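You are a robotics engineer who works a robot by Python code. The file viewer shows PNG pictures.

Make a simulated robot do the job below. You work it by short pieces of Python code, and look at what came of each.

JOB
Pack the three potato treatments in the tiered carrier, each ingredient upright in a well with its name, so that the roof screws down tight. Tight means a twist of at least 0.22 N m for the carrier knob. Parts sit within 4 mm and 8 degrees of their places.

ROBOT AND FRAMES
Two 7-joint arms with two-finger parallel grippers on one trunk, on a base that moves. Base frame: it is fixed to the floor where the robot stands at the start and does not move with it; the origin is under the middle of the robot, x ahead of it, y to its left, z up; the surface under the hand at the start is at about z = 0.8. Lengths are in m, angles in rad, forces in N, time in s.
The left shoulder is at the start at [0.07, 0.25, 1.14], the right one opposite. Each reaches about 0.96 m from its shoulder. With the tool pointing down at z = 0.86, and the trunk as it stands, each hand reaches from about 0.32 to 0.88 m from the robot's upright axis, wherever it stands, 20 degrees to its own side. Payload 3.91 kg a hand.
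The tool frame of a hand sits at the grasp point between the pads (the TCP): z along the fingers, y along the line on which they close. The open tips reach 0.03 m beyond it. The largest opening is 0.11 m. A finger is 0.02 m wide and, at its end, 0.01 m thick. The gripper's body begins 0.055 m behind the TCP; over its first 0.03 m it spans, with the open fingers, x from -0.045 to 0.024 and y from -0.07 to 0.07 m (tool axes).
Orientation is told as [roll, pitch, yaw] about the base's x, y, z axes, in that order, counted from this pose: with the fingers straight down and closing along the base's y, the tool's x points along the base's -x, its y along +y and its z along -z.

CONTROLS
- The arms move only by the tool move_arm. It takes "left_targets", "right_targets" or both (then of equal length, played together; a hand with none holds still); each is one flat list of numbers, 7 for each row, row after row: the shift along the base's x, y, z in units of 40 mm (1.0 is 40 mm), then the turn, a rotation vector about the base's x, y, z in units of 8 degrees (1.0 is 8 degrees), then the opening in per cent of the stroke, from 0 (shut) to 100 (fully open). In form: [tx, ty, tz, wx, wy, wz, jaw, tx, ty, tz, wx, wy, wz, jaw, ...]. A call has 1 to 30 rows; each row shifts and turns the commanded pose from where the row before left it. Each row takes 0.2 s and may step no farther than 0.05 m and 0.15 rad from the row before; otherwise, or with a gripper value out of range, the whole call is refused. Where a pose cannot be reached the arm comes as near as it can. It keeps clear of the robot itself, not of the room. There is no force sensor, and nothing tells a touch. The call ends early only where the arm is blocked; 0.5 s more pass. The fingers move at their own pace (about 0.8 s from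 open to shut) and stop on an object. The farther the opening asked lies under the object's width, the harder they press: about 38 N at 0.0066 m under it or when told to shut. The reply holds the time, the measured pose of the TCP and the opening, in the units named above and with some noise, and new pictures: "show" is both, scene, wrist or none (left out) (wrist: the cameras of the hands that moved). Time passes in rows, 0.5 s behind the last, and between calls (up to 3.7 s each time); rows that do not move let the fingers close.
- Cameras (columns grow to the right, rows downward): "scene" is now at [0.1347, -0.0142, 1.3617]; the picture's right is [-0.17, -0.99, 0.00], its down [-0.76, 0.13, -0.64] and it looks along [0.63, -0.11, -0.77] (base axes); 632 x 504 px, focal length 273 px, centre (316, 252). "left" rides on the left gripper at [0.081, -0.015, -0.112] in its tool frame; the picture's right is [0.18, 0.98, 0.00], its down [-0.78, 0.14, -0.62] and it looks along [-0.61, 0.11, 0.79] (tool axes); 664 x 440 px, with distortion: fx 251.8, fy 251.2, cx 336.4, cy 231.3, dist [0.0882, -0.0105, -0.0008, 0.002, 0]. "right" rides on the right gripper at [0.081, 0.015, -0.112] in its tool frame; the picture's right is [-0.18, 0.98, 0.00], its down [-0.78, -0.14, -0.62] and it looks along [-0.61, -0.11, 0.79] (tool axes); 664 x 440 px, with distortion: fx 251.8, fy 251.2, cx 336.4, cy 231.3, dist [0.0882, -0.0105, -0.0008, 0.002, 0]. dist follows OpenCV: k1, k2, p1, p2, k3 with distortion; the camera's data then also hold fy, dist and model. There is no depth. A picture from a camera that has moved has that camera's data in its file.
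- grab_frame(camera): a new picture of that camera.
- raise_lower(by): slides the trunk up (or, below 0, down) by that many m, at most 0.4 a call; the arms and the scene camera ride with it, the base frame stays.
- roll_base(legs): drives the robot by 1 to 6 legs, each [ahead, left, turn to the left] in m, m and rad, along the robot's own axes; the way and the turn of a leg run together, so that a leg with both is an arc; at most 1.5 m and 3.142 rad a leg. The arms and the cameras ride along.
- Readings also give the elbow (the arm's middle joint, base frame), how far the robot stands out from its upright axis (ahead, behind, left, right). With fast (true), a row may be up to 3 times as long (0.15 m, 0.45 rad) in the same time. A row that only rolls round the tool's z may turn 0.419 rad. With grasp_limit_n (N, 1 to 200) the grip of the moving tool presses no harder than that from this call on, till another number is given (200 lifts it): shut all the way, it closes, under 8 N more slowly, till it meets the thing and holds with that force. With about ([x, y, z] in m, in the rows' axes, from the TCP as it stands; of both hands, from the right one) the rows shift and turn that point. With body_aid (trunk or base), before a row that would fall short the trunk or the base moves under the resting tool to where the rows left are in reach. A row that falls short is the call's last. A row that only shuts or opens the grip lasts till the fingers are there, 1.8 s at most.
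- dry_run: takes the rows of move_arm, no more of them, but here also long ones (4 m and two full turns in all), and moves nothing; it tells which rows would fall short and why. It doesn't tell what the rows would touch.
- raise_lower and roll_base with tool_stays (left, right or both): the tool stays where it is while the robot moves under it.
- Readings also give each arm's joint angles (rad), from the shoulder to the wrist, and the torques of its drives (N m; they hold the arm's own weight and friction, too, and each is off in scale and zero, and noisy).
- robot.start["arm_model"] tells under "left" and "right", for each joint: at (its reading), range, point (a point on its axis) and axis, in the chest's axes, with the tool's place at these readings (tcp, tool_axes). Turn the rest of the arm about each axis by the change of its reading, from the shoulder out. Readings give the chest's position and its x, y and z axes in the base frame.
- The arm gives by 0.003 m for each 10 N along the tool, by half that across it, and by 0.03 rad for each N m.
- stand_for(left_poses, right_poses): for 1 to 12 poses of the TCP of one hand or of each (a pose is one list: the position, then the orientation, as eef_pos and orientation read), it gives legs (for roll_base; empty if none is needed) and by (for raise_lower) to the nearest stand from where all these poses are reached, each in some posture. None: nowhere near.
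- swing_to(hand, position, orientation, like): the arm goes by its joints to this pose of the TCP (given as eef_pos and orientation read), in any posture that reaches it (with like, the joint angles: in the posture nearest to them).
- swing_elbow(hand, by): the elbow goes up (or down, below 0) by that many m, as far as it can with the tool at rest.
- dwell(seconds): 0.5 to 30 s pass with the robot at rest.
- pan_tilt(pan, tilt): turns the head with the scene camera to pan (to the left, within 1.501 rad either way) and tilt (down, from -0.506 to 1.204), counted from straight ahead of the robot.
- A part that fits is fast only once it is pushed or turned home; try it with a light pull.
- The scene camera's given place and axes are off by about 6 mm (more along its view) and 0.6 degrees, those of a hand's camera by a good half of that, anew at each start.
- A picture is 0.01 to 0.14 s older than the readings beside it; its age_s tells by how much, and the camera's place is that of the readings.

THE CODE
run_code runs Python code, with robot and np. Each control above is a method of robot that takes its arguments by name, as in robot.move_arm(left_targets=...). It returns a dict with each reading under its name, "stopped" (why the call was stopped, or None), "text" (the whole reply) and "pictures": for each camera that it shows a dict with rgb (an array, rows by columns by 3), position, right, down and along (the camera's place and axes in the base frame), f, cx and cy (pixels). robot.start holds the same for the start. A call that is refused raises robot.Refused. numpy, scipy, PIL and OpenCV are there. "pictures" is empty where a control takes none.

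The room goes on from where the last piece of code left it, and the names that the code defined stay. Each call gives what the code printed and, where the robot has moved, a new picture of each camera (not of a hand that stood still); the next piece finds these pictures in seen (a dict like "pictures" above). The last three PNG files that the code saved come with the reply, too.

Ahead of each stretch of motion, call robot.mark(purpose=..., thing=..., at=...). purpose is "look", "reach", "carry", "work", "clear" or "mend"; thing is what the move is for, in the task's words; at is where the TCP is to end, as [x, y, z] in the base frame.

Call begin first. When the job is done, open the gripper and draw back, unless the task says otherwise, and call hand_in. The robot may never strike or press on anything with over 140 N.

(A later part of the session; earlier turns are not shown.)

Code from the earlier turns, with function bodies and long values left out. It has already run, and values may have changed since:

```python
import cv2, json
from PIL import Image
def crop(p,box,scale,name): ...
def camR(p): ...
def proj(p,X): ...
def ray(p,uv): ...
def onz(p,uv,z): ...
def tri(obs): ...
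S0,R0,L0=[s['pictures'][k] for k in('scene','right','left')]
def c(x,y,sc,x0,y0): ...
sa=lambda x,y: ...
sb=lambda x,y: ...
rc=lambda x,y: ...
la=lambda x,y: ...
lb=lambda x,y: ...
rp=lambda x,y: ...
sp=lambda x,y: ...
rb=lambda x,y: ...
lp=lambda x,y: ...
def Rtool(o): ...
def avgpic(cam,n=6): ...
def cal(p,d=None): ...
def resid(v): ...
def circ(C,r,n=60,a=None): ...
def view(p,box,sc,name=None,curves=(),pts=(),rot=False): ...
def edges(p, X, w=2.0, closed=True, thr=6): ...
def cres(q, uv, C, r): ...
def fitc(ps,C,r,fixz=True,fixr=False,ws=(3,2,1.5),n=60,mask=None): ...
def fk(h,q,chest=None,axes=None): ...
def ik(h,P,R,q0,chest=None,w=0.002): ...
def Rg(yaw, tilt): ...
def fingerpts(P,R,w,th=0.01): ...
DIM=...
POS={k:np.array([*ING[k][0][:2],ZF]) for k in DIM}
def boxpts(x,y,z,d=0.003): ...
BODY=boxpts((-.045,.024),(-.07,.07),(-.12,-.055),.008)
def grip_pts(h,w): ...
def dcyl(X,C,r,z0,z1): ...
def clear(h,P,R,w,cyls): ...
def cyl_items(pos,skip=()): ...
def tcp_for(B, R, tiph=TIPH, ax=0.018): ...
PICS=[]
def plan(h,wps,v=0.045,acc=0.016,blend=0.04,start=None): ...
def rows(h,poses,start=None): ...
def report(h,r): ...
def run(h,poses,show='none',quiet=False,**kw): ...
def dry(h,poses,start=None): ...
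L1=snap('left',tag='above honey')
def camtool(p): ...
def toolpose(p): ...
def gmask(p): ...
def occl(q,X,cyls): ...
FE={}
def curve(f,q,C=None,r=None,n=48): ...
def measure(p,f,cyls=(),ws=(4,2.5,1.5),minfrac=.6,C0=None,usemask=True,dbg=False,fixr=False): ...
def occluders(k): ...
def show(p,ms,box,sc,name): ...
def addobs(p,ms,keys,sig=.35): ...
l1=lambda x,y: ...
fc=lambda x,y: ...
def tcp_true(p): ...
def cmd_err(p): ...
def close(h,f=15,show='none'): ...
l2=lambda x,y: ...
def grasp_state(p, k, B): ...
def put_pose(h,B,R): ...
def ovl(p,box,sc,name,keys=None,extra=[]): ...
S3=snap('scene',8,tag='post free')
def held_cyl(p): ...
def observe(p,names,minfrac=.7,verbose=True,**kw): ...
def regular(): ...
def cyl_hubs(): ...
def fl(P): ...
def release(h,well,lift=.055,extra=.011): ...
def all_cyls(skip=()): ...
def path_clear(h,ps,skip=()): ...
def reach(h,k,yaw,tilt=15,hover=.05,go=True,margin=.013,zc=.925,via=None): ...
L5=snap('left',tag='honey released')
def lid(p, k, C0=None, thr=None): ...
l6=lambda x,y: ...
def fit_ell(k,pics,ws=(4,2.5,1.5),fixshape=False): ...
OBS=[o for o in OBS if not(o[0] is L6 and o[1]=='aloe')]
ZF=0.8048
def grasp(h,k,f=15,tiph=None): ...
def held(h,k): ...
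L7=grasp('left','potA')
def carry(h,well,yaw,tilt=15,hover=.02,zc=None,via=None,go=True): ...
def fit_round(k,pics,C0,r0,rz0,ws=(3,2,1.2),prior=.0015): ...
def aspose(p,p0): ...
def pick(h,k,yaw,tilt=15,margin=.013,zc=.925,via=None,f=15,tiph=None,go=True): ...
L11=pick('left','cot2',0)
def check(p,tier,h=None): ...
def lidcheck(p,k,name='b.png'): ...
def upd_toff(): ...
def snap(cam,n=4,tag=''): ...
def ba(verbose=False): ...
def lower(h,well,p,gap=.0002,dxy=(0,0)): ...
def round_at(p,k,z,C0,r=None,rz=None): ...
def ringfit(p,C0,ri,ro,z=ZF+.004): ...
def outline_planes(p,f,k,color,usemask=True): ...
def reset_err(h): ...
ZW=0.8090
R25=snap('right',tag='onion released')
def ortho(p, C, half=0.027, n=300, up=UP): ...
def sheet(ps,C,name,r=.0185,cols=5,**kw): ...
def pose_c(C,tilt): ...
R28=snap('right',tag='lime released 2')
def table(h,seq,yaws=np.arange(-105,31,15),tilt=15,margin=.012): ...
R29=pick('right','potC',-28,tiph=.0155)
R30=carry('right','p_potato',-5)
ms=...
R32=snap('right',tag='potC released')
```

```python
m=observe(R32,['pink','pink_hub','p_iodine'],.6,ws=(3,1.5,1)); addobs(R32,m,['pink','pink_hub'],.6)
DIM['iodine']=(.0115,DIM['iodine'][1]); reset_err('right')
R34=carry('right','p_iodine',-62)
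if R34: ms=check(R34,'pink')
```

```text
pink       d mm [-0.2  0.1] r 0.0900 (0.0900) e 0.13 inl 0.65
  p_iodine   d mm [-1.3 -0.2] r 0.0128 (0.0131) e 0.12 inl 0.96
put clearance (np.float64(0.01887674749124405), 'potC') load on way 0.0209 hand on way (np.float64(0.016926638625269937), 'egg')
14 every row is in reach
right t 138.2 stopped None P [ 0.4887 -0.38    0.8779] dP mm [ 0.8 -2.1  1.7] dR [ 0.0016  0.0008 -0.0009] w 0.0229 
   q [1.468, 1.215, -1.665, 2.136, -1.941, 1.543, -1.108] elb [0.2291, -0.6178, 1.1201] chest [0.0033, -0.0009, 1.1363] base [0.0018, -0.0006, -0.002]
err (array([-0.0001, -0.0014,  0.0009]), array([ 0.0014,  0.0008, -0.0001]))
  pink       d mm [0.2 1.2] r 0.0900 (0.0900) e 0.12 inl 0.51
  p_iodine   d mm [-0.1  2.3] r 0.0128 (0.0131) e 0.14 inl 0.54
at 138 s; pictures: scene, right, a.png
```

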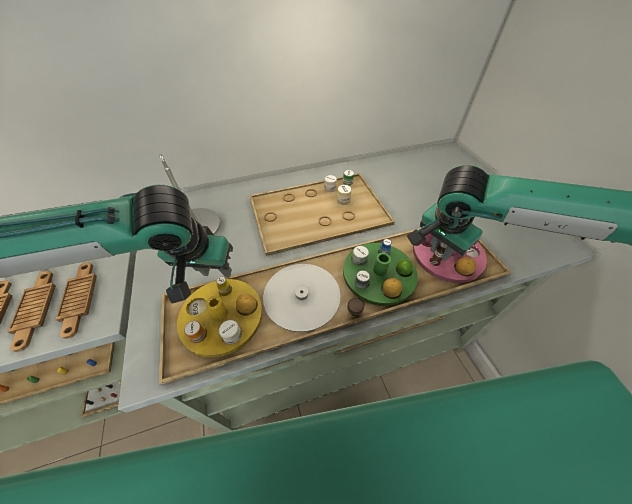

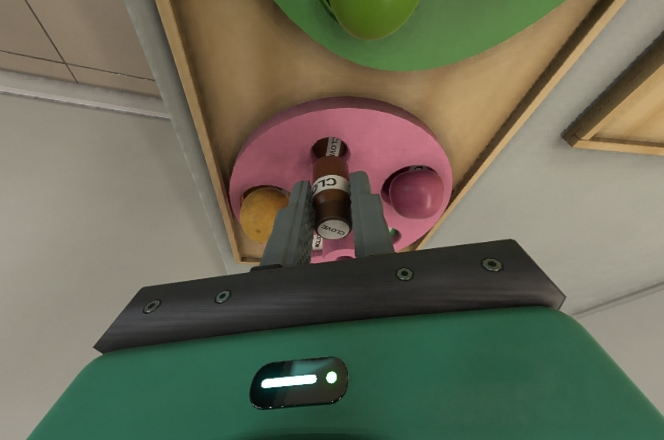

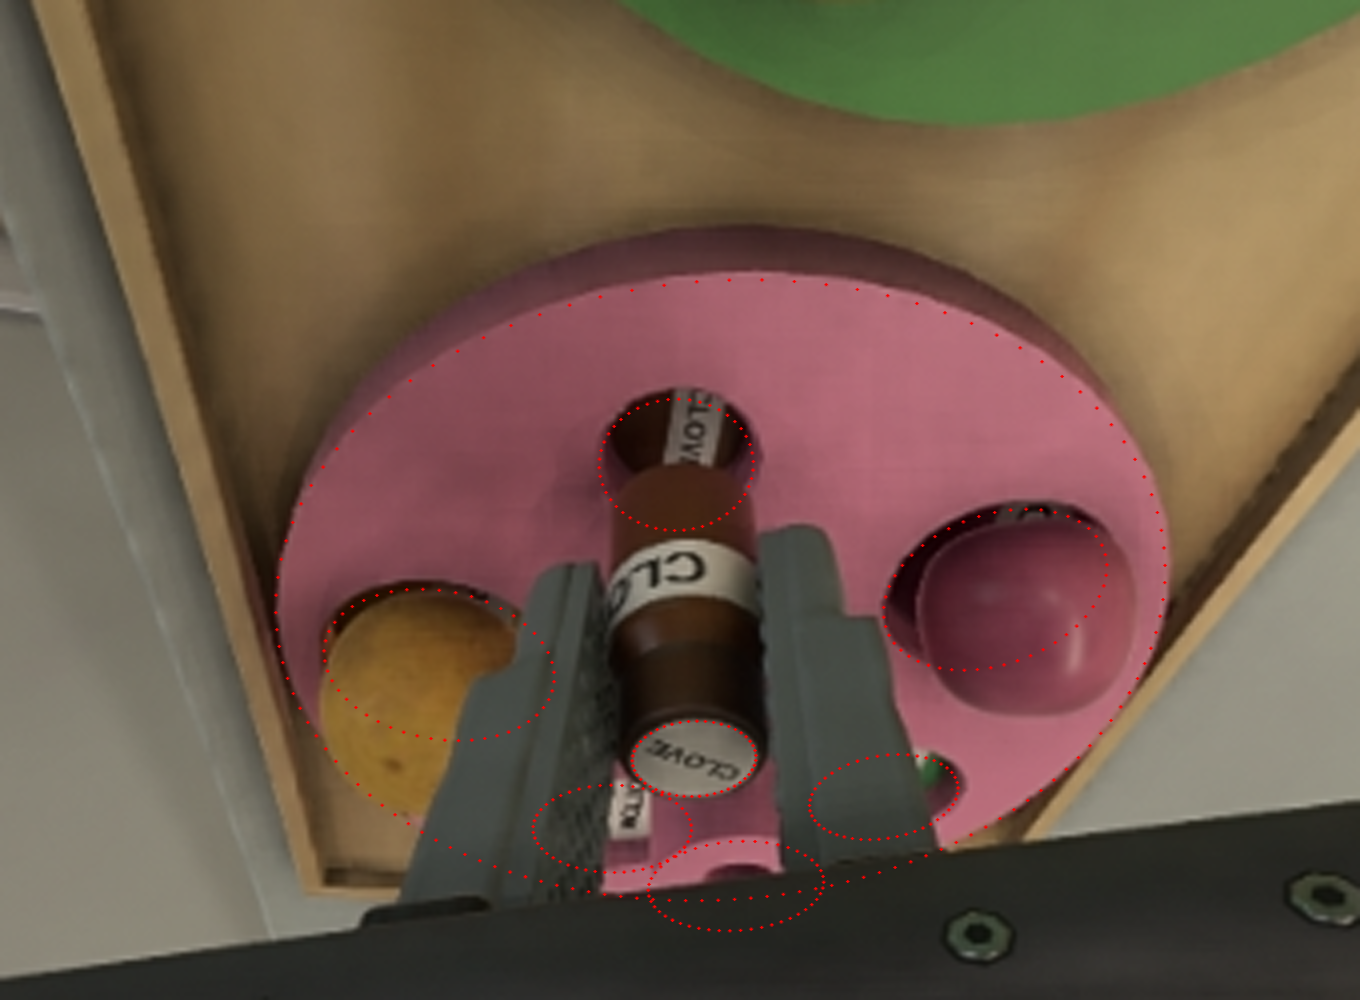

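```python
addobs(R34,ms,['pink'],.6)
R35=lower('right','p_iodine',R34,dxy=np.array([.0002,.001]))
release('right','p_iodine'); R36=snap('right',tag='clove released'); lidcheck(R36,'iodine')
reset_err('right')
R37=pick('right','cot3',-40)
sheet([R25,R28,R34,R35,R36],FE['p_onion']['C']+[.002,.002,.0085],'c.png',r=.0195)
```

```text
move mm [ -0.8   1.8 -20.2] held higher by 0.0
right t 139.1 stopped None P [ 0.4858 -0.3774  0.8566] dP mm [-1.3 -1.3  0.6] dR [0.002  0.0022 0.0008] w 0.0229 
   q [1.431, 1.203, -1.681, 2.129, -1.979, 1.511, -1.089] elb [0.2328, -0.6197, 1.1138] chest [0.0034, -0.001, 1.1363] base [0.0018, -0.0006, -0.002]
base vs well mm [-0.7  1.2 -0.1]
iodine lid vs expected mm [-1.6  1.8  0. ] r 0.0085 inl 1.00
grasp clearance (np.float64(0.00946013343278082), 'egg') path (np.float64(0.00946013343278082), 'egg')
14 every row is in reach
right t 145.9 stopped None P [ 0.8333 -0.1852  0.8524] dP mm [-3.2 -1.8  0.1] dR [-0.0023  0.0017 -0.0016] w 0.0368 
   q [1.45, 0.209, -1.634, 0.712, -1.836, 1.335, -1.887] elb [0.46, -0.314, 1.0914] chest [0.0044, 0.0008, 1.1414] base [0.0018, -0.0006, -0.002]
err (array([-0.0024, -0.0015,  0.0001]), array([-0.0018,  0.0025, -0.0019]))
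in hand d mm [ 0.1 -1.6  0. ] r 0.0182 inl 0.67
tool y offset mm 0.4
at 146 s; pictures: scene, right, b.png, a.png, c.png
```

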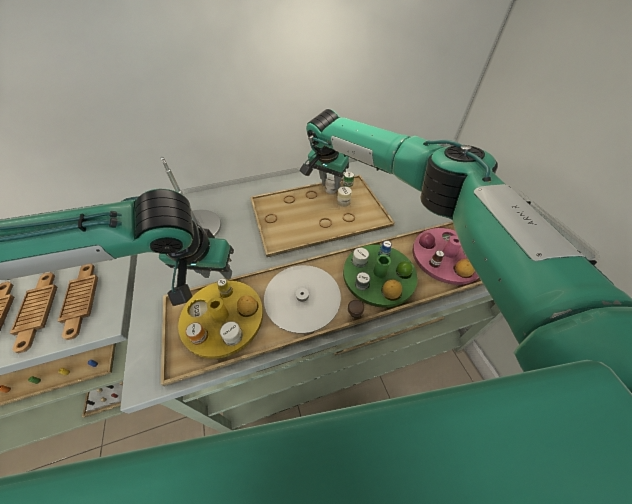

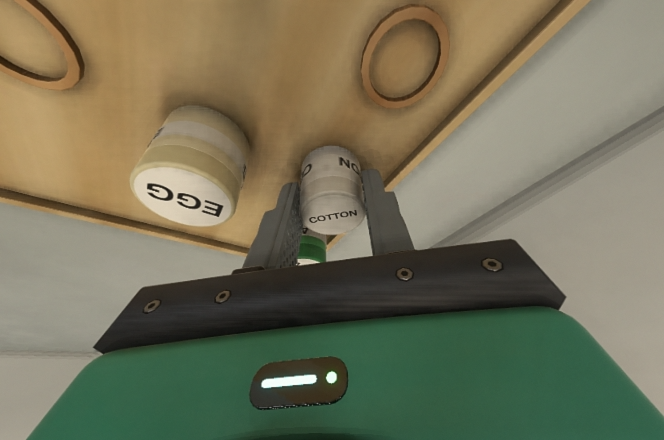

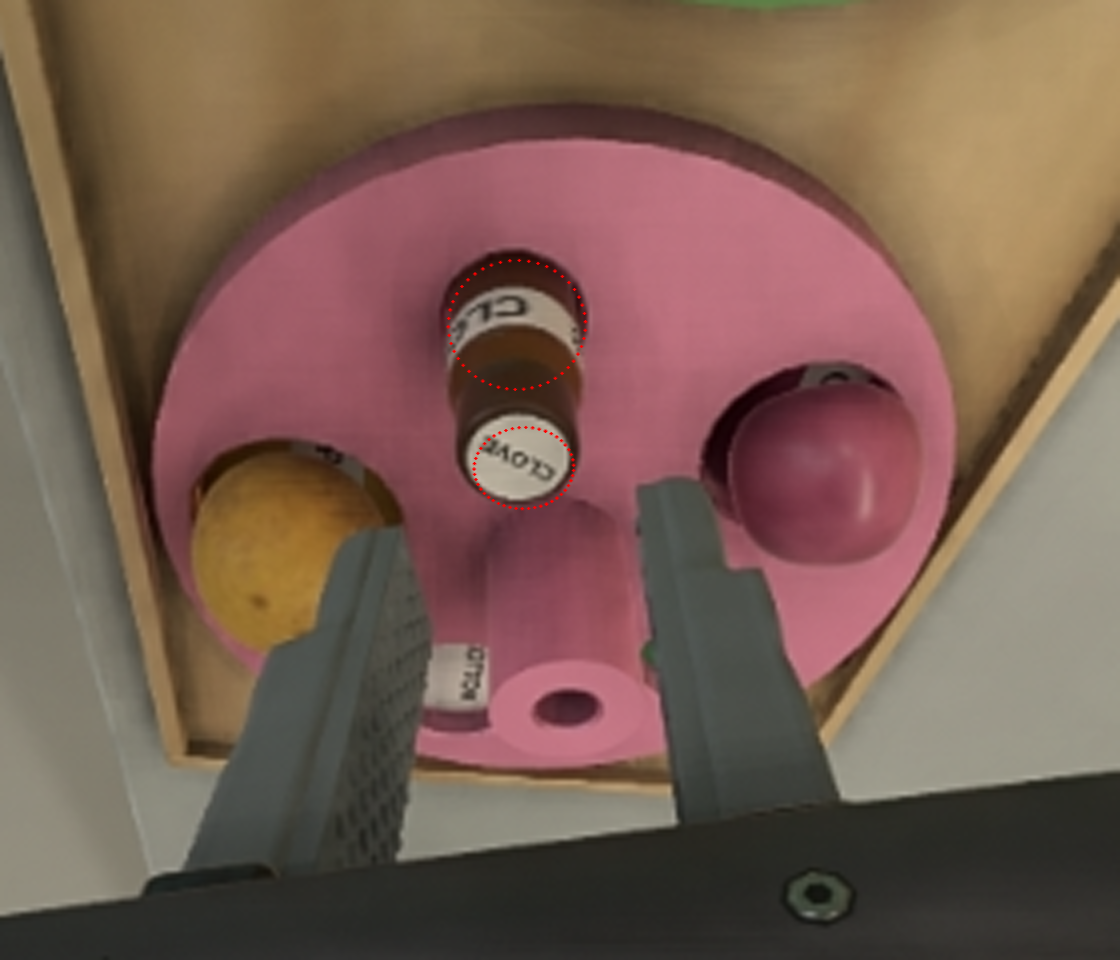

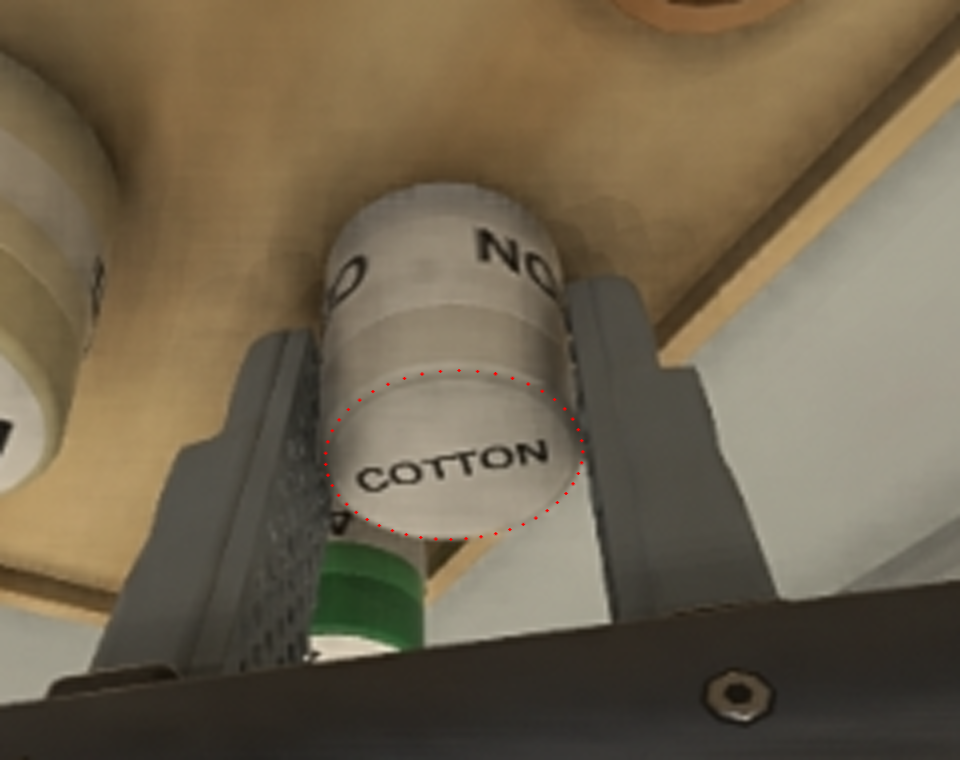

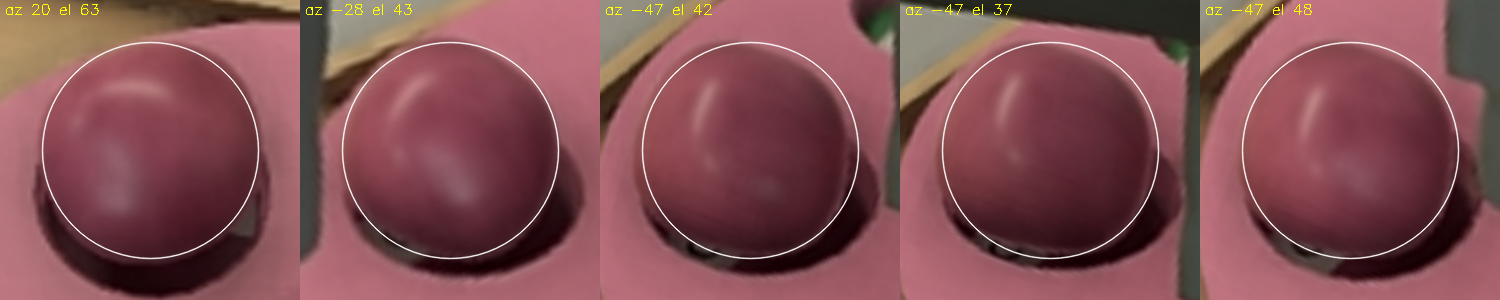

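```python
m=observe(R36,['pink','pink_hub'],.6,ws=(3,1.5,1)); addobs(R36,m,['pink','pink_hub'],.6)
m=measure(R37,FE['egg'],[],ws=(3,2,1.2),usemask=False); print(np.round((m['C']-FE['egg']['C'])*1000,1),round(m['r'],4),m['inl']); OBS.append((R37,'egg',m['uv'],.8))
reset_err('right')
R38=carry('right','p_cotton',-78)
if R38: ms=check(R38,'pink')
```

```text
pink       d mm [-0.7  0.7] r 0.0901 (0.0900) e 0.11 inl 0.60
[ 0.2 -0.8  0. ] 0.0192 1.0
put clearance (np.float64(0.017339311711778955), 'pink_hub') load on way 0.0210 hand on way (np.float64(0.01652879331254501), 'egg')
16 every row is in reach
right t 150.2 stopped None P [ 0.5031 -0.488   0.8754] dP mm [-1.6 -0.2 -0.7] dR [-0.0006  0.0018  0.0048] w 0.0368 
   q [1.443, 1.337, -1.641, 1.946, -1.913, 1.51, -1.138] elb [0.1785, -0.6356, 1.1259] chest [0.0038, -0.0016, 1.1424] base [0.0018, -0.0006, -0.002]
err (array([-0.0014, -0.0008, -0.0003]), array([-0.0009,  0.0028,  0.0041]))
  pink_hub   d mm [0.3 1.5] r 0.0164 (0.0165) e 0.09 inl 0.92
  p_aloe     d mm [-0.4  0.3] r 0.0182 (0.0185) e 0.16 inl 0.27
at 150 s; pictures: scene, right, a.png
```

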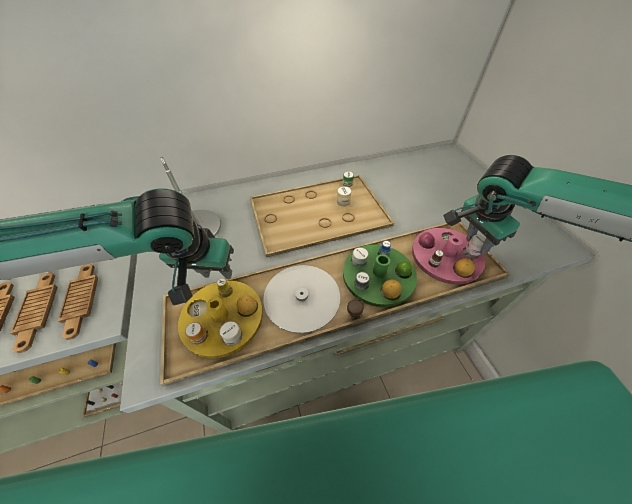

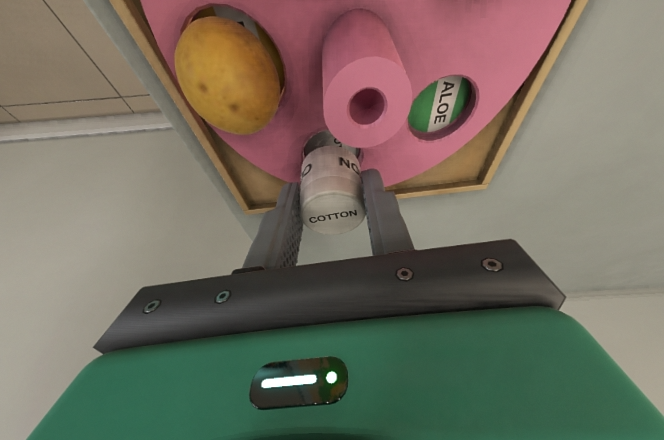

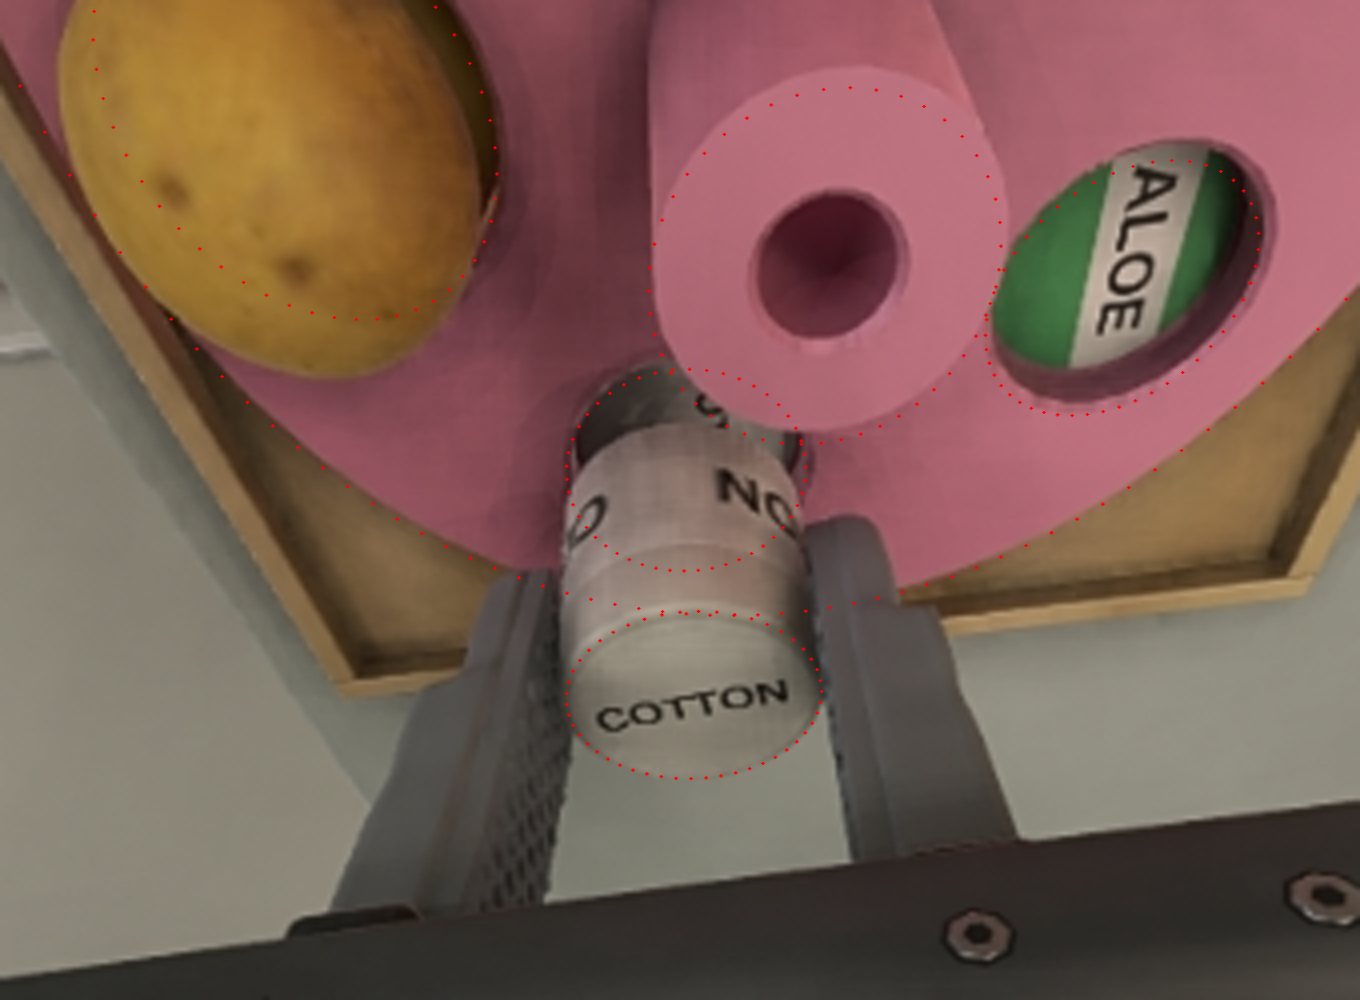

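```python
addobs(R38,ms,['pink_hub'],.6)
R39=lower('right','p_cotton',R38,dxy=np.array([.0003,.0013]))
release('right','p_cotton'); R40=snap('right',tag='cot3 released'); lidcheck(R40,'cot3')
m=observe(R40,['pink_hub','p_aloe'],.6,ws=(3,1.5,1)); addobs(R40,m,['pink_hub'],.6)
ba(['pink','aloe','egg']); regular()
reset_err('right'); DIM['aloe']=(.017,FE['aloe']['C'][2]-ZF); DIM['egg']=(.021,FE['egg']['C'][2]-ZF)
R41=pick('right','aloe',-28)
```

```text
move mm [  0.7   1.5 -19. ] held higher by 0.0
right t 151.2 stopped None P [ 0.5036 -0.4869  0.8563] dP mm [-1.8 -0.6 -0.7] dR [-0.0016  0.0016  0.0028] w 0.0368 
   q [1.408, 1.323, -1.663, 1.93, -1.941, 1.463, -1.121] elb [0.1838, -0.6339, 1.1241] chest [0.0041, -0.0004, 1.1467] base [0.0018, -0.0006, -0.002]
base vs well mm [-0.2  1.2  0.7]
cot3 lid vs expected mm [-0.5  1.2  0. ] r 0.0187 inl 0.92
  pink_hub   d mm [0.2 0.8] r 0.0166 (0.0165) e 0.10 inl 0.98
  p_aloe     d mm [0.3 1.4] r 0.0184 (0.0185) e 0.11 inl 0.90
scene [ 0.0023 -0.0003 -0.0102 -0.0032 -0.0006  0.0003] sd [0.0017 0.0014 0.0009 0.002  0.0023 0.0013]
left [ 0.0021 -0.0026 -0.0029  0.0018  0.0021 -0.0048] sd [0.0004 0.0006 0.0006 0.0017 0.0015 0.0012]
right [ 0.0026  0.0027  0.005  -0.001  -0.0023  0.0015] sd [0.0003 0.0006 0.0005 0.0014 0.001  0.0009]
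tool shift {'left': array([-0.0001,  0.    , -0.0002]), 'right': array([-0.0002, -0.    ,  0.    ])} finger [-0.0004  0.001  -0.0003] rms 0.45
aloe       [ 0.8618 -0.2529  0.8439] [0.8 1.  0.9]
egg        [ 0.7727 -0.2162  0.8514] [0.4 0.7 0.8]
pink       [ 0.5156 -0.4361  0.8187] [0.3 0.3 0.7]
outliers [('above honey', 'tray_nl', array([1.1, 3. ])), ('cot2 held', 'tray_nl', array([ 1.2, -2.4]))]
green [ 0.487  -0.238   0.8189] rho 0.0589 phase -171.9 [0.4 0.4 0.5 0.4]
pink [ 0.5156 -0.4361  0.8187] rho 0.0589 phase -171.8 [0.7 1.2 0.6 1.  0.7]
yellow [0.4367 0.1437 0.8188] rho 0.0591 phase -81.5 [0.1 0.2 0.2 0.2 0.3]
grasp clearance (np.float64(0.05838068954897796), 'egg') path (np.float64(0.027635300274702887), 'pink_hub')
15 every row is in reach
right t 158.2 stopped None P [ 0.8561 -0.2524  0.853 ] dP mm [-2.8 -2.3  0.7] dR [-0.0003  0.0056 -0.0001] w 0.0339 
   q [1.431, 0.267, -1.555, 0.611, -1.833, 1.276, -2.264] elb [0.4546, -0.3365, 1.0868] chest [0.0046, 0.0006, 1.1412] base [0.0018, -0.0006, -0.002]
err (array([-0.0019, -0.0017,  0.0004]), array([-0.    ,  0.0061,  0.0001]))
in hand d mm [-1.  -0.8  0. ] r 0.0156 inl 0.75
tool y offset mm 0.2
at 158 s; pictures: scene, right, b.png, a.png
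```

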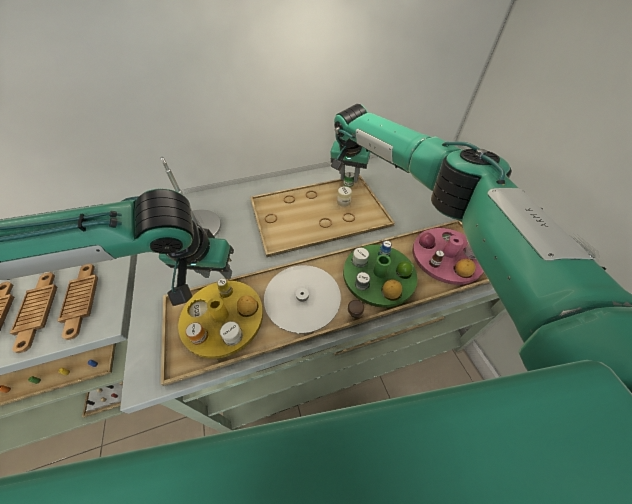

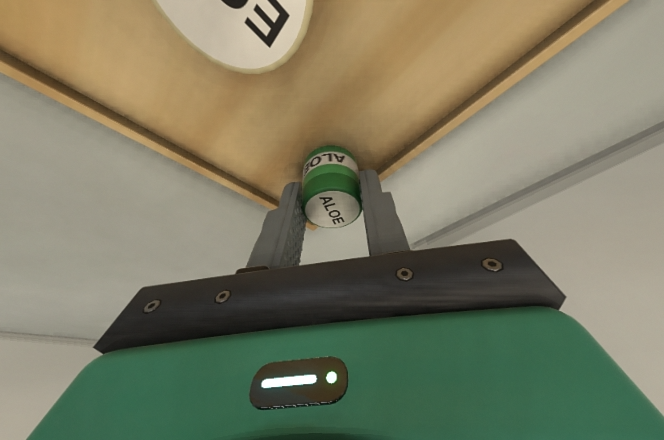

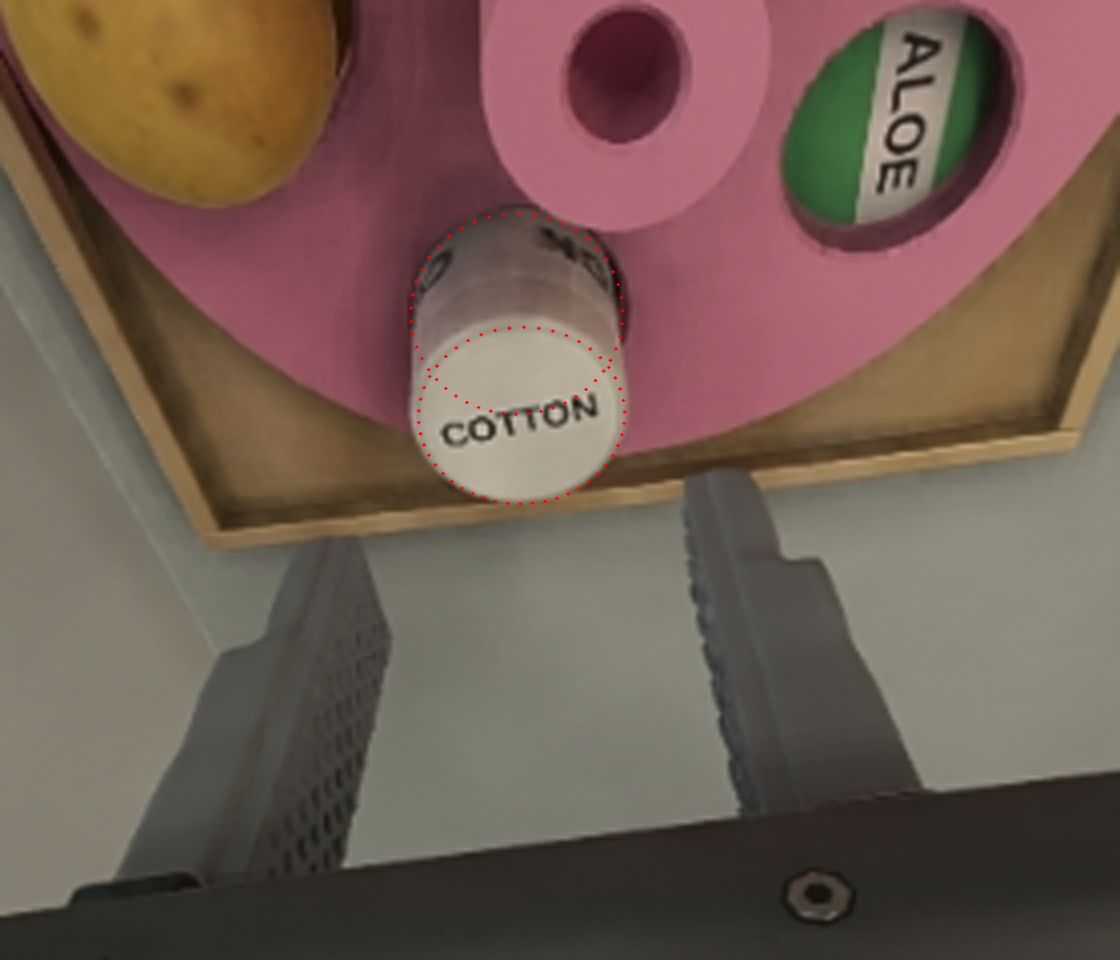

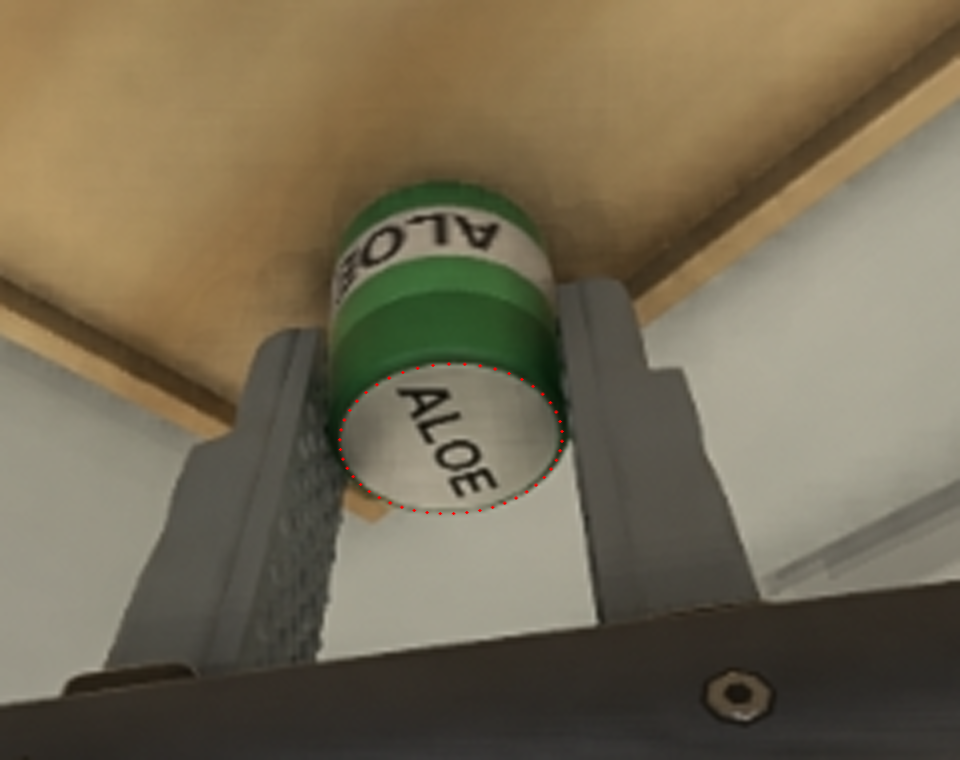

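```python
reset_err('right')
R42=carry('right','p_aloe',-27)
if R42: ms=check(R42,'pink')
```

```text
put clearance (np.float64(0.013572554697811176), 'onion') load on way 0.0255 hand on way (np.float64(0.024847900810630163), 'onion')
14 every row is in reach
right t 162.1 stopped None P [ 0.5642 -0.4618  0.8774] dP mm [-0.4 -0.5  1. ] dR [0.0026 0.0029 0.0015] w 0.0339 
   q [1.391, 1.279, -1.567, 1.868, -1.908, 1.304, -2.028] elb [0.202, -0.6273, 1.1161] chest [0.0044, -0.0011, 1.1433] base [0.0018, -0.0006, -0.002]
err (array([-0.0014, -0.0009,  0.001 ]), array([0.0014, 0.0028, 0.0007]))
  pink_hub   d mm [ 0.2 -0.2] r 0.0166 (0.0165) e 0.12 inl 0.67
at 162 s; pictures: scene, right, a.png
```

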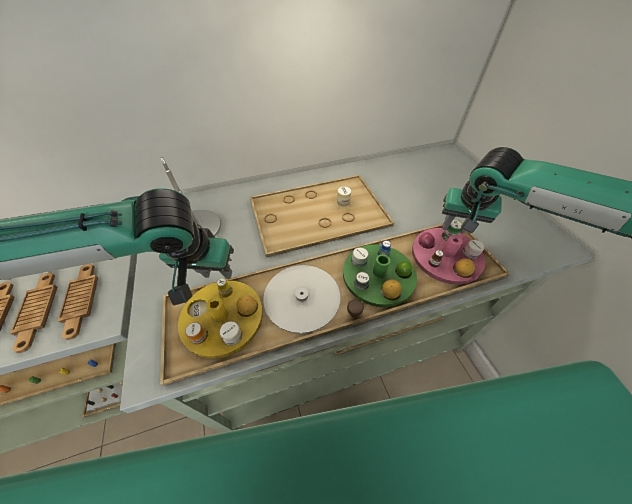

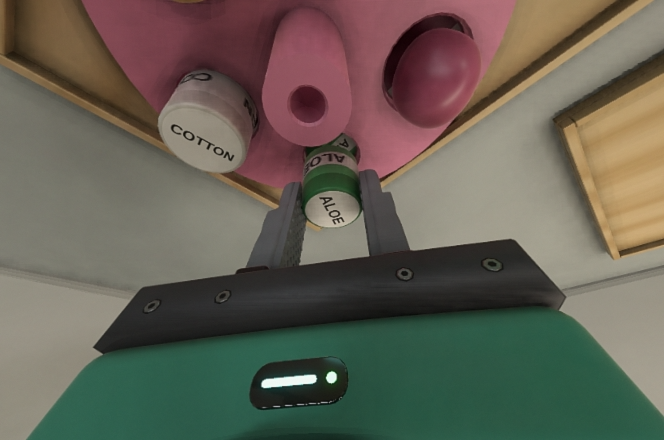

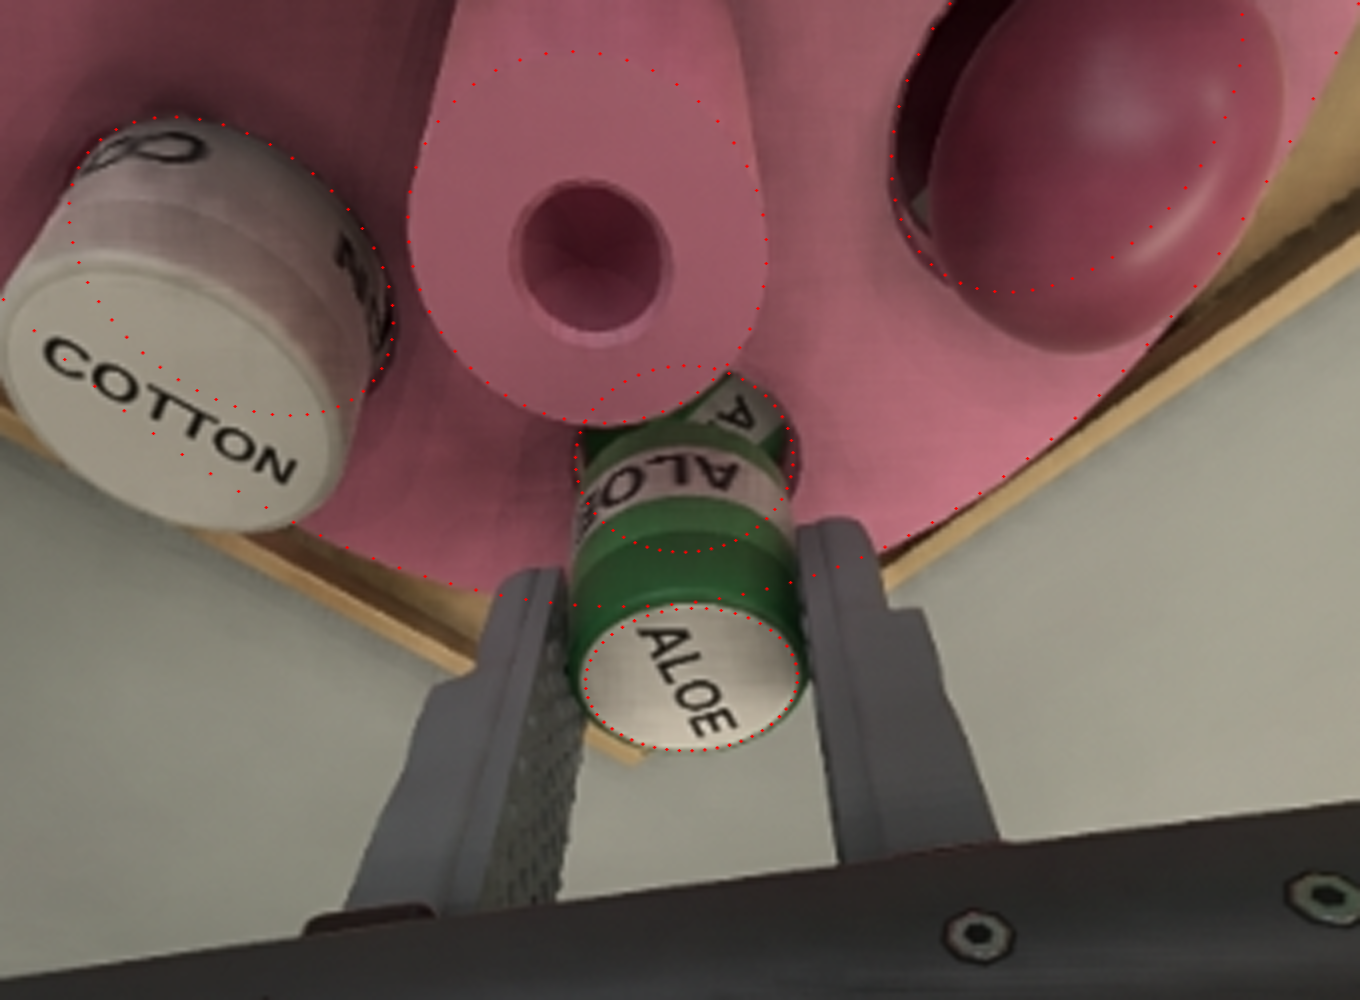

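```python
addobs(R42,ms,['pink_hub'],.6)
R43=lower('right','p_aloe',R42)
release('right','p_aloe'); R44=snap('right',tag='aloe released'); lidcheck(R44,'aloe')
S5=snap('scene',10,tag='post')
C=FE['post_s1']['C']; print(C,FE['post_base']['C'],FE['post_s2']['C'])
q=cal(S5); zs=np.arange(.81,1.07,.01); u=proj(q,np.c_[np.full(len(zs),C[0]),np.full(len(zs),C[1]),zs])
im=view(S5,(145,145,225,255),11,None)
for z,a in zip(zs,u):
    a=((a-[145,145])*11); cv2.circle(im,(int(a[0]),int(a[1])),2,(255,0,0),-1); cv2.putText(im,'%.2f'%z,(int(a[0])+50,int(a[1])),0,.45,(255,0,0),1)
Image.fromarray(im).save('c.png')
# which hand pictures show the post
for i,p in enumerate(PICS):
    if p['cam']=='scene': continue
    q=cal(p); X=np.array([[C[0],C[1],z] for z in(.81,.87,.93,1.0,1.03)]); dep=(X-q['position'])@q['along']; u=proj(q,X)
    ok=[(d>.05 and 2<a[0]<662 and 2<a[1]<438 and np.dot(x-q['position'],q['along'])/np.linalg.norm(x-q['position'])>.5 and not gmask(p)[int(a[1]),int(a[0])]) for d,a,x in zip(dep,u,X)]
    if any(ok): print(i,p['cam'],p['tag'],np.array(ok)*1)
```

```text
move mm [  0.4   0.3 -20.3] held higher by 0.0
right t 162.9 stopped None P [ 0.5638 -0.4616  0.8574] dP mm [-1.3 -0.6  1.3] dR [ 0.0017  0.0012 -0.0005] w 0.0339 
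   q [1.36, 1.271, -1.578, 1.854, -1.932, 1.265, -2.018] elb [0.2059, -0.6232, 1.1147] chest [0.0041, -0.0011, 1.1434] base [0.0018, -0.0006, -0.002]
base vs well mm [0.3 0.1 0.4]
aloe lid vs expected mm [-0.2 -0.3  0. ] r 0.0155 inl 1.00
[0.7394 0.2331 0.8727] [0.7394 0.2331 0.8146] [0.7394 0.2331 0.9345]
1 left start [1 1 0 0 0]
2 right start [1 1 1 0 0]
10 left honey released [1 0 0 0 0]
16 left cot2 held [1 0 0 0 0]
47 right onion over well [1 0 0 0 0]
49 right onion released [1 0 0 0 0]
at 165 s; pictures: scene, right, b.png, c.png
```

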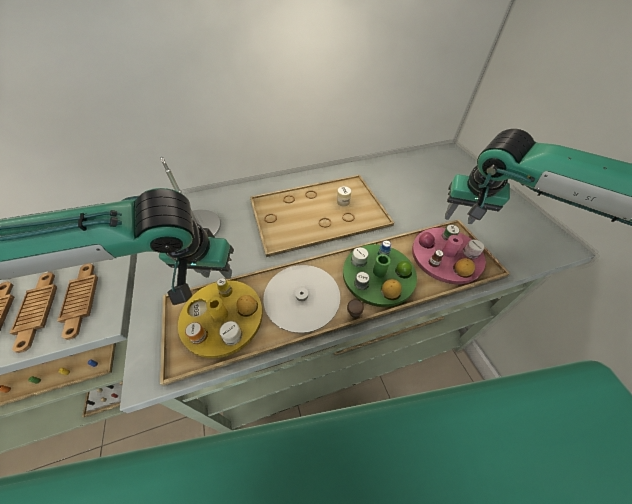

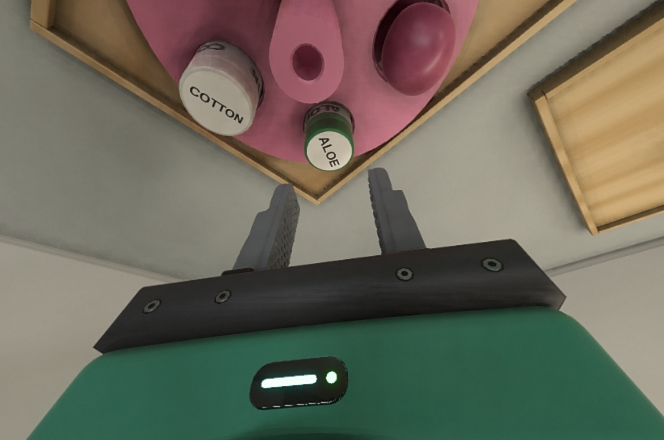

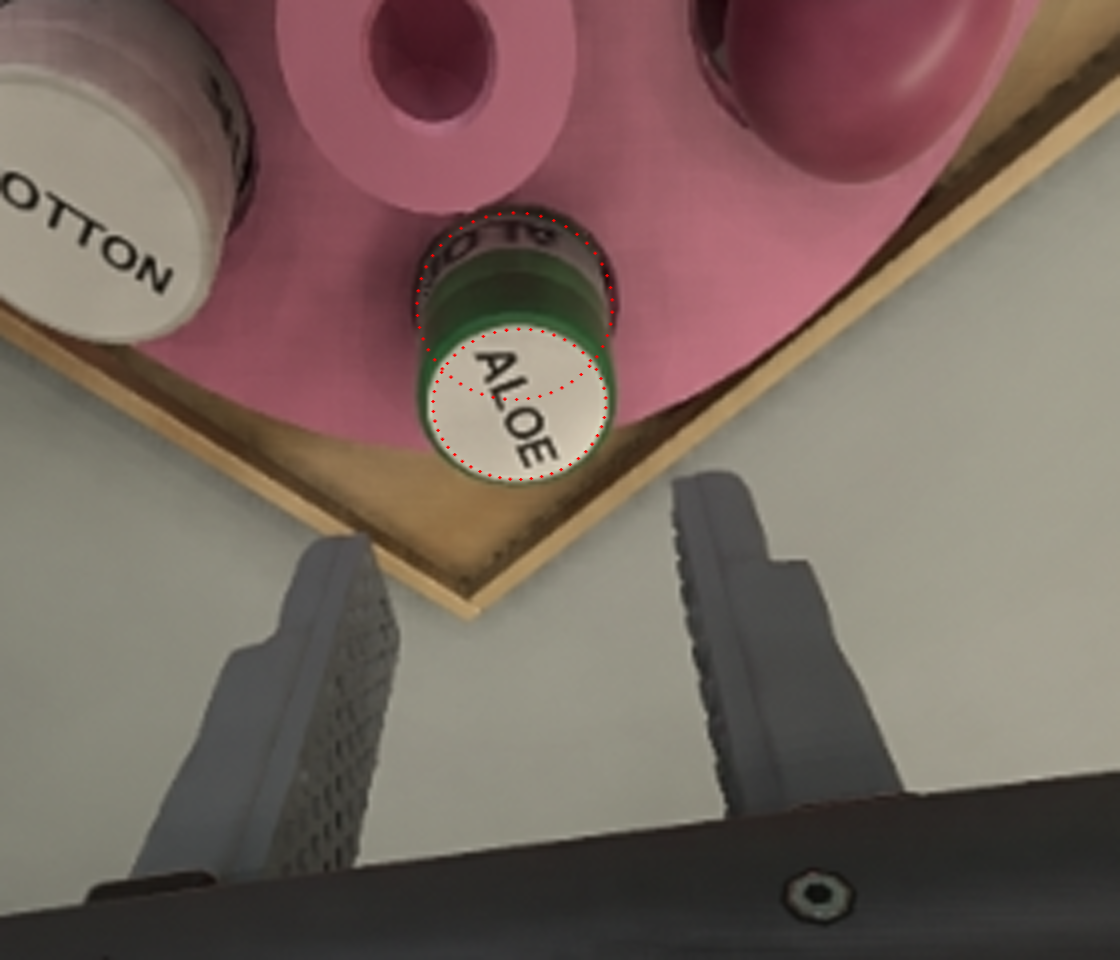

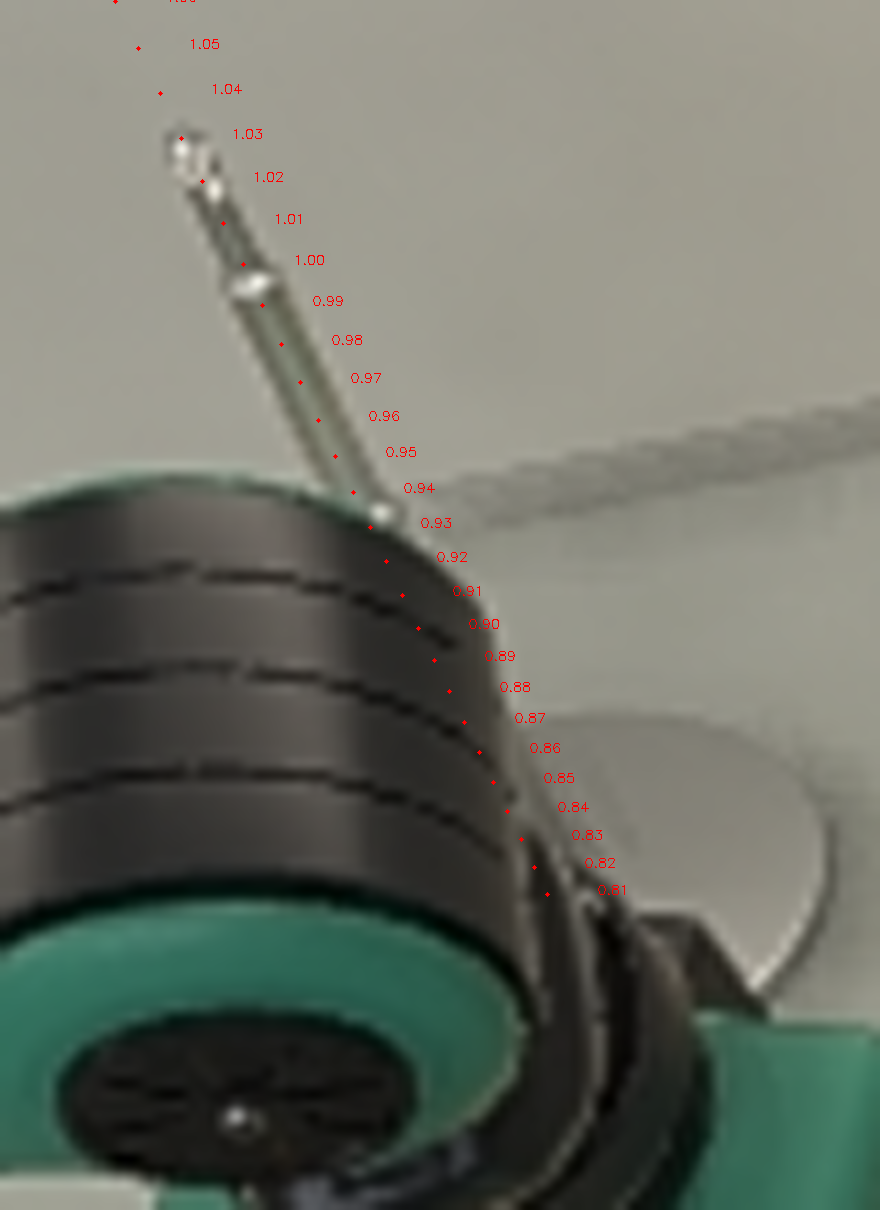

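```python
POS['lime'][:2]=FE['g_lime']['C'][:2]+[.0036,-.0008]
for y in(20,35,45,55,65,-100,-117):
    R=Rg(y,35); P=tcp_for(np.array([*FE['y_egg']['C'][:2],ZW]),R,.021,.018); print('egg put',y,clear('left',P,R,.053,all_cyls(['egg'])),(grip_pts('left',.05)@R.T+P)[:,2].min())
KNOB=np.array([0.3961,-0.1508,0.838])
def hub_tcp(C,R,below=.011,ax=.017): return np.array([C[0],C[1],C[2]-below])-ax*R[:,2]
pos=dict(POS); pos['egg']=np.array([*FE['y_egg']['C'][:2],ZW])
for t,h,tilts,yaws in(('green','left',(45,50),range(-100,1,10)),('yellow','left',(45,50),range(-100,1,10)),('pink','right',(25,35),range(-60,41,10))):
    cy={**cyl_items(pos),**{k:v for k,v in cyl_hubs().items() if k!=t+'_hub'},'knob':(KNOB,.018,.8,.838)}
    for tl in tilts:
        print(t,tl,' '.join('%d:%.0f(%s)'%(y,1000*clear(h,hub_tcp(FE[t+'_hub']['C'],Rg(y,tl)),Rg(y,tl),.043,cy)[0],clear(h,hub_tcp(FE[t+'_hub']['C'],Rg(y,tl)),Rg(y,tl),.043,cy)[1][:4]) for y in yaws))
for tl in(25,35,45,50):
    R=Rg(0,tl); P=hub_tcp([0,0,0],R); X=BODY@R.T+P; print(tl,'body to post axis',np.hypot(X[:,0],X[:,1]).min(),'body above hub top at axis',X[np.hypot(X[:,0],X[:,1])<.012][:,2].min() if (np.hypot(X[:,0],X[:,1])<.012).any() else None)
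```

```text
egg put 20 (np.float64(-0.002761055970758491), 'yellow_hub') 0.8242642356364897
egg put 35 (np.float64(0.002813935306295558), 'yellow_hub') 0.8242642356364897
egg put 45 (np.float64(0.00746053634167708), 'yellow_hub') 0.8242642356364897
egg put 55 (np.float64(0.006444806806972683), 'oil') 0.8242642356364897
egg put 65 (np.float64(0.005238435435610922), 'oil') 0.8242642356364897
egg put -100 (np.float64(0.01447848983238012), 'honey') 0.8242642356364897
egg put -117 (np.float64(0.016596720073692624), 'honey') 0.8242642356364897
green 45 -100:3(potB) -90:5(potB) -80:6(potB) -70:5(potB) -60:4(potB) -50:5(potB) -40:6(potB) -30:7(cot1) -20:7(cot1) -10:8(cot1) 0:9(lime)
green 50 -100:3(potB) -90:5(potB) -80:6(potB) -70:3(potB) -60:3(potB) -50:3(potB) -40:5(potB) -30:7(cot1) -20:7(cot1) -10:9(cot1) 0:9(lime)
yellow 45 -100:6(hone) -90:7(cot2) -80:7(cot2) -70:4(egg) -60:1(egg) -50:1(egg) -40:1(egg) -30:3(potA) -20:2(potA) -10:2(potA) 0:2(egg)
yellow 50 -100:5(hone) -90:7(cot2) -80:6(egg) -70:3(egg) -60:-0(egg) -50:-0(egg) -40:0(egg) -30:4(potA) -20:2(potA) -10:2(potA) 0:2(egg)
pink 25 -60:5(potC) -50:7(potC) -40:6(cot3) -30:6(cot3) -20:7(onio) -10:9(cot3) 0:8(cot3) 10:8(cot3) 20:10(cot3) 30:8(aloe) 40:7(aloe)
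pink 35 -60:5(potC) -50:6(potC) -40:6(cot3) -30:6(cot3) -20:8(cot3) -10:9(cot3) 0:7(iodi) 10:8(cot3) 20:10(aloe) 30:8(aloe) 40:7(aloe)
25 body to post axis 0.004118001331829139 body above hub top at axis 0.06598181742994322
35 body to post axis 0.006052281352663727 body above hub top at axis 0.0737898868246045
45 body to post axis 0.019530873439276557 body above hub top at axis None
50 body to post axis 0.026550992338637752 body above hub top at axis None
at 165 s; pictures: none, as the robot has not moved
```

```python
PC=np.array([0.7394,0.2331]); FE['foot']['C']=np.array([*PC,.8105]); FE['foot']['r']=.070
ims=[]
def postlines(q,C,segs):
    out=[]; d=np.array([*C,0])-q['position']; n=np.array([-d[1],d[0],0]); n/=np.linalg.norm(n)
    for z0,z1,r in segs:
        for sg in(-1,1): out.append(np.array([[C[0],C[1],z] for z in np.linspace(z0+.004,z1-.004,12)])+sg*r*n)
    return out
SEG=[(.8105,.873,.0105),(.873,.9355,.0083),(.9355,.998,.006),(.998,1.03,.004)]
for p,box in((L11,(500,205,664,345)),(L7,(520,90,664,260)),(L0,(300,195,410,295)),(R0,(530,150,664,280)),(L5,(425,240,560,330)),(R25,(570,300,664,420)),(L1,(540,20,664,200)),(S3,(150,150,230,255))):
    sc=int(480/max(box[2]-box[0],box[3]-box[1])*10)/10
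    im=view(p,box,sc,None,[circ(FE['foot']['C'],.07,90)]+postlines(cal(p),PC,SEG)); o=np.zeros((480,480,3),np.uint8); o[:im.shape[0],:im.shape[1]]=im[:480,:480]; ims.append(o)
Image.fromarray(np.vstack([np.hstack(ims[:2]),np.hstack(ims[2:4])])).resize((1344,1344)).save('a.png')
Image.fromarray(np.vstack([np.hstack(ims[4:6]),np.hstack(ims[6:])])).resize((1344,1344)).save('b.png')
```

```text
at 165 s; pictures: a.png, b.png
```

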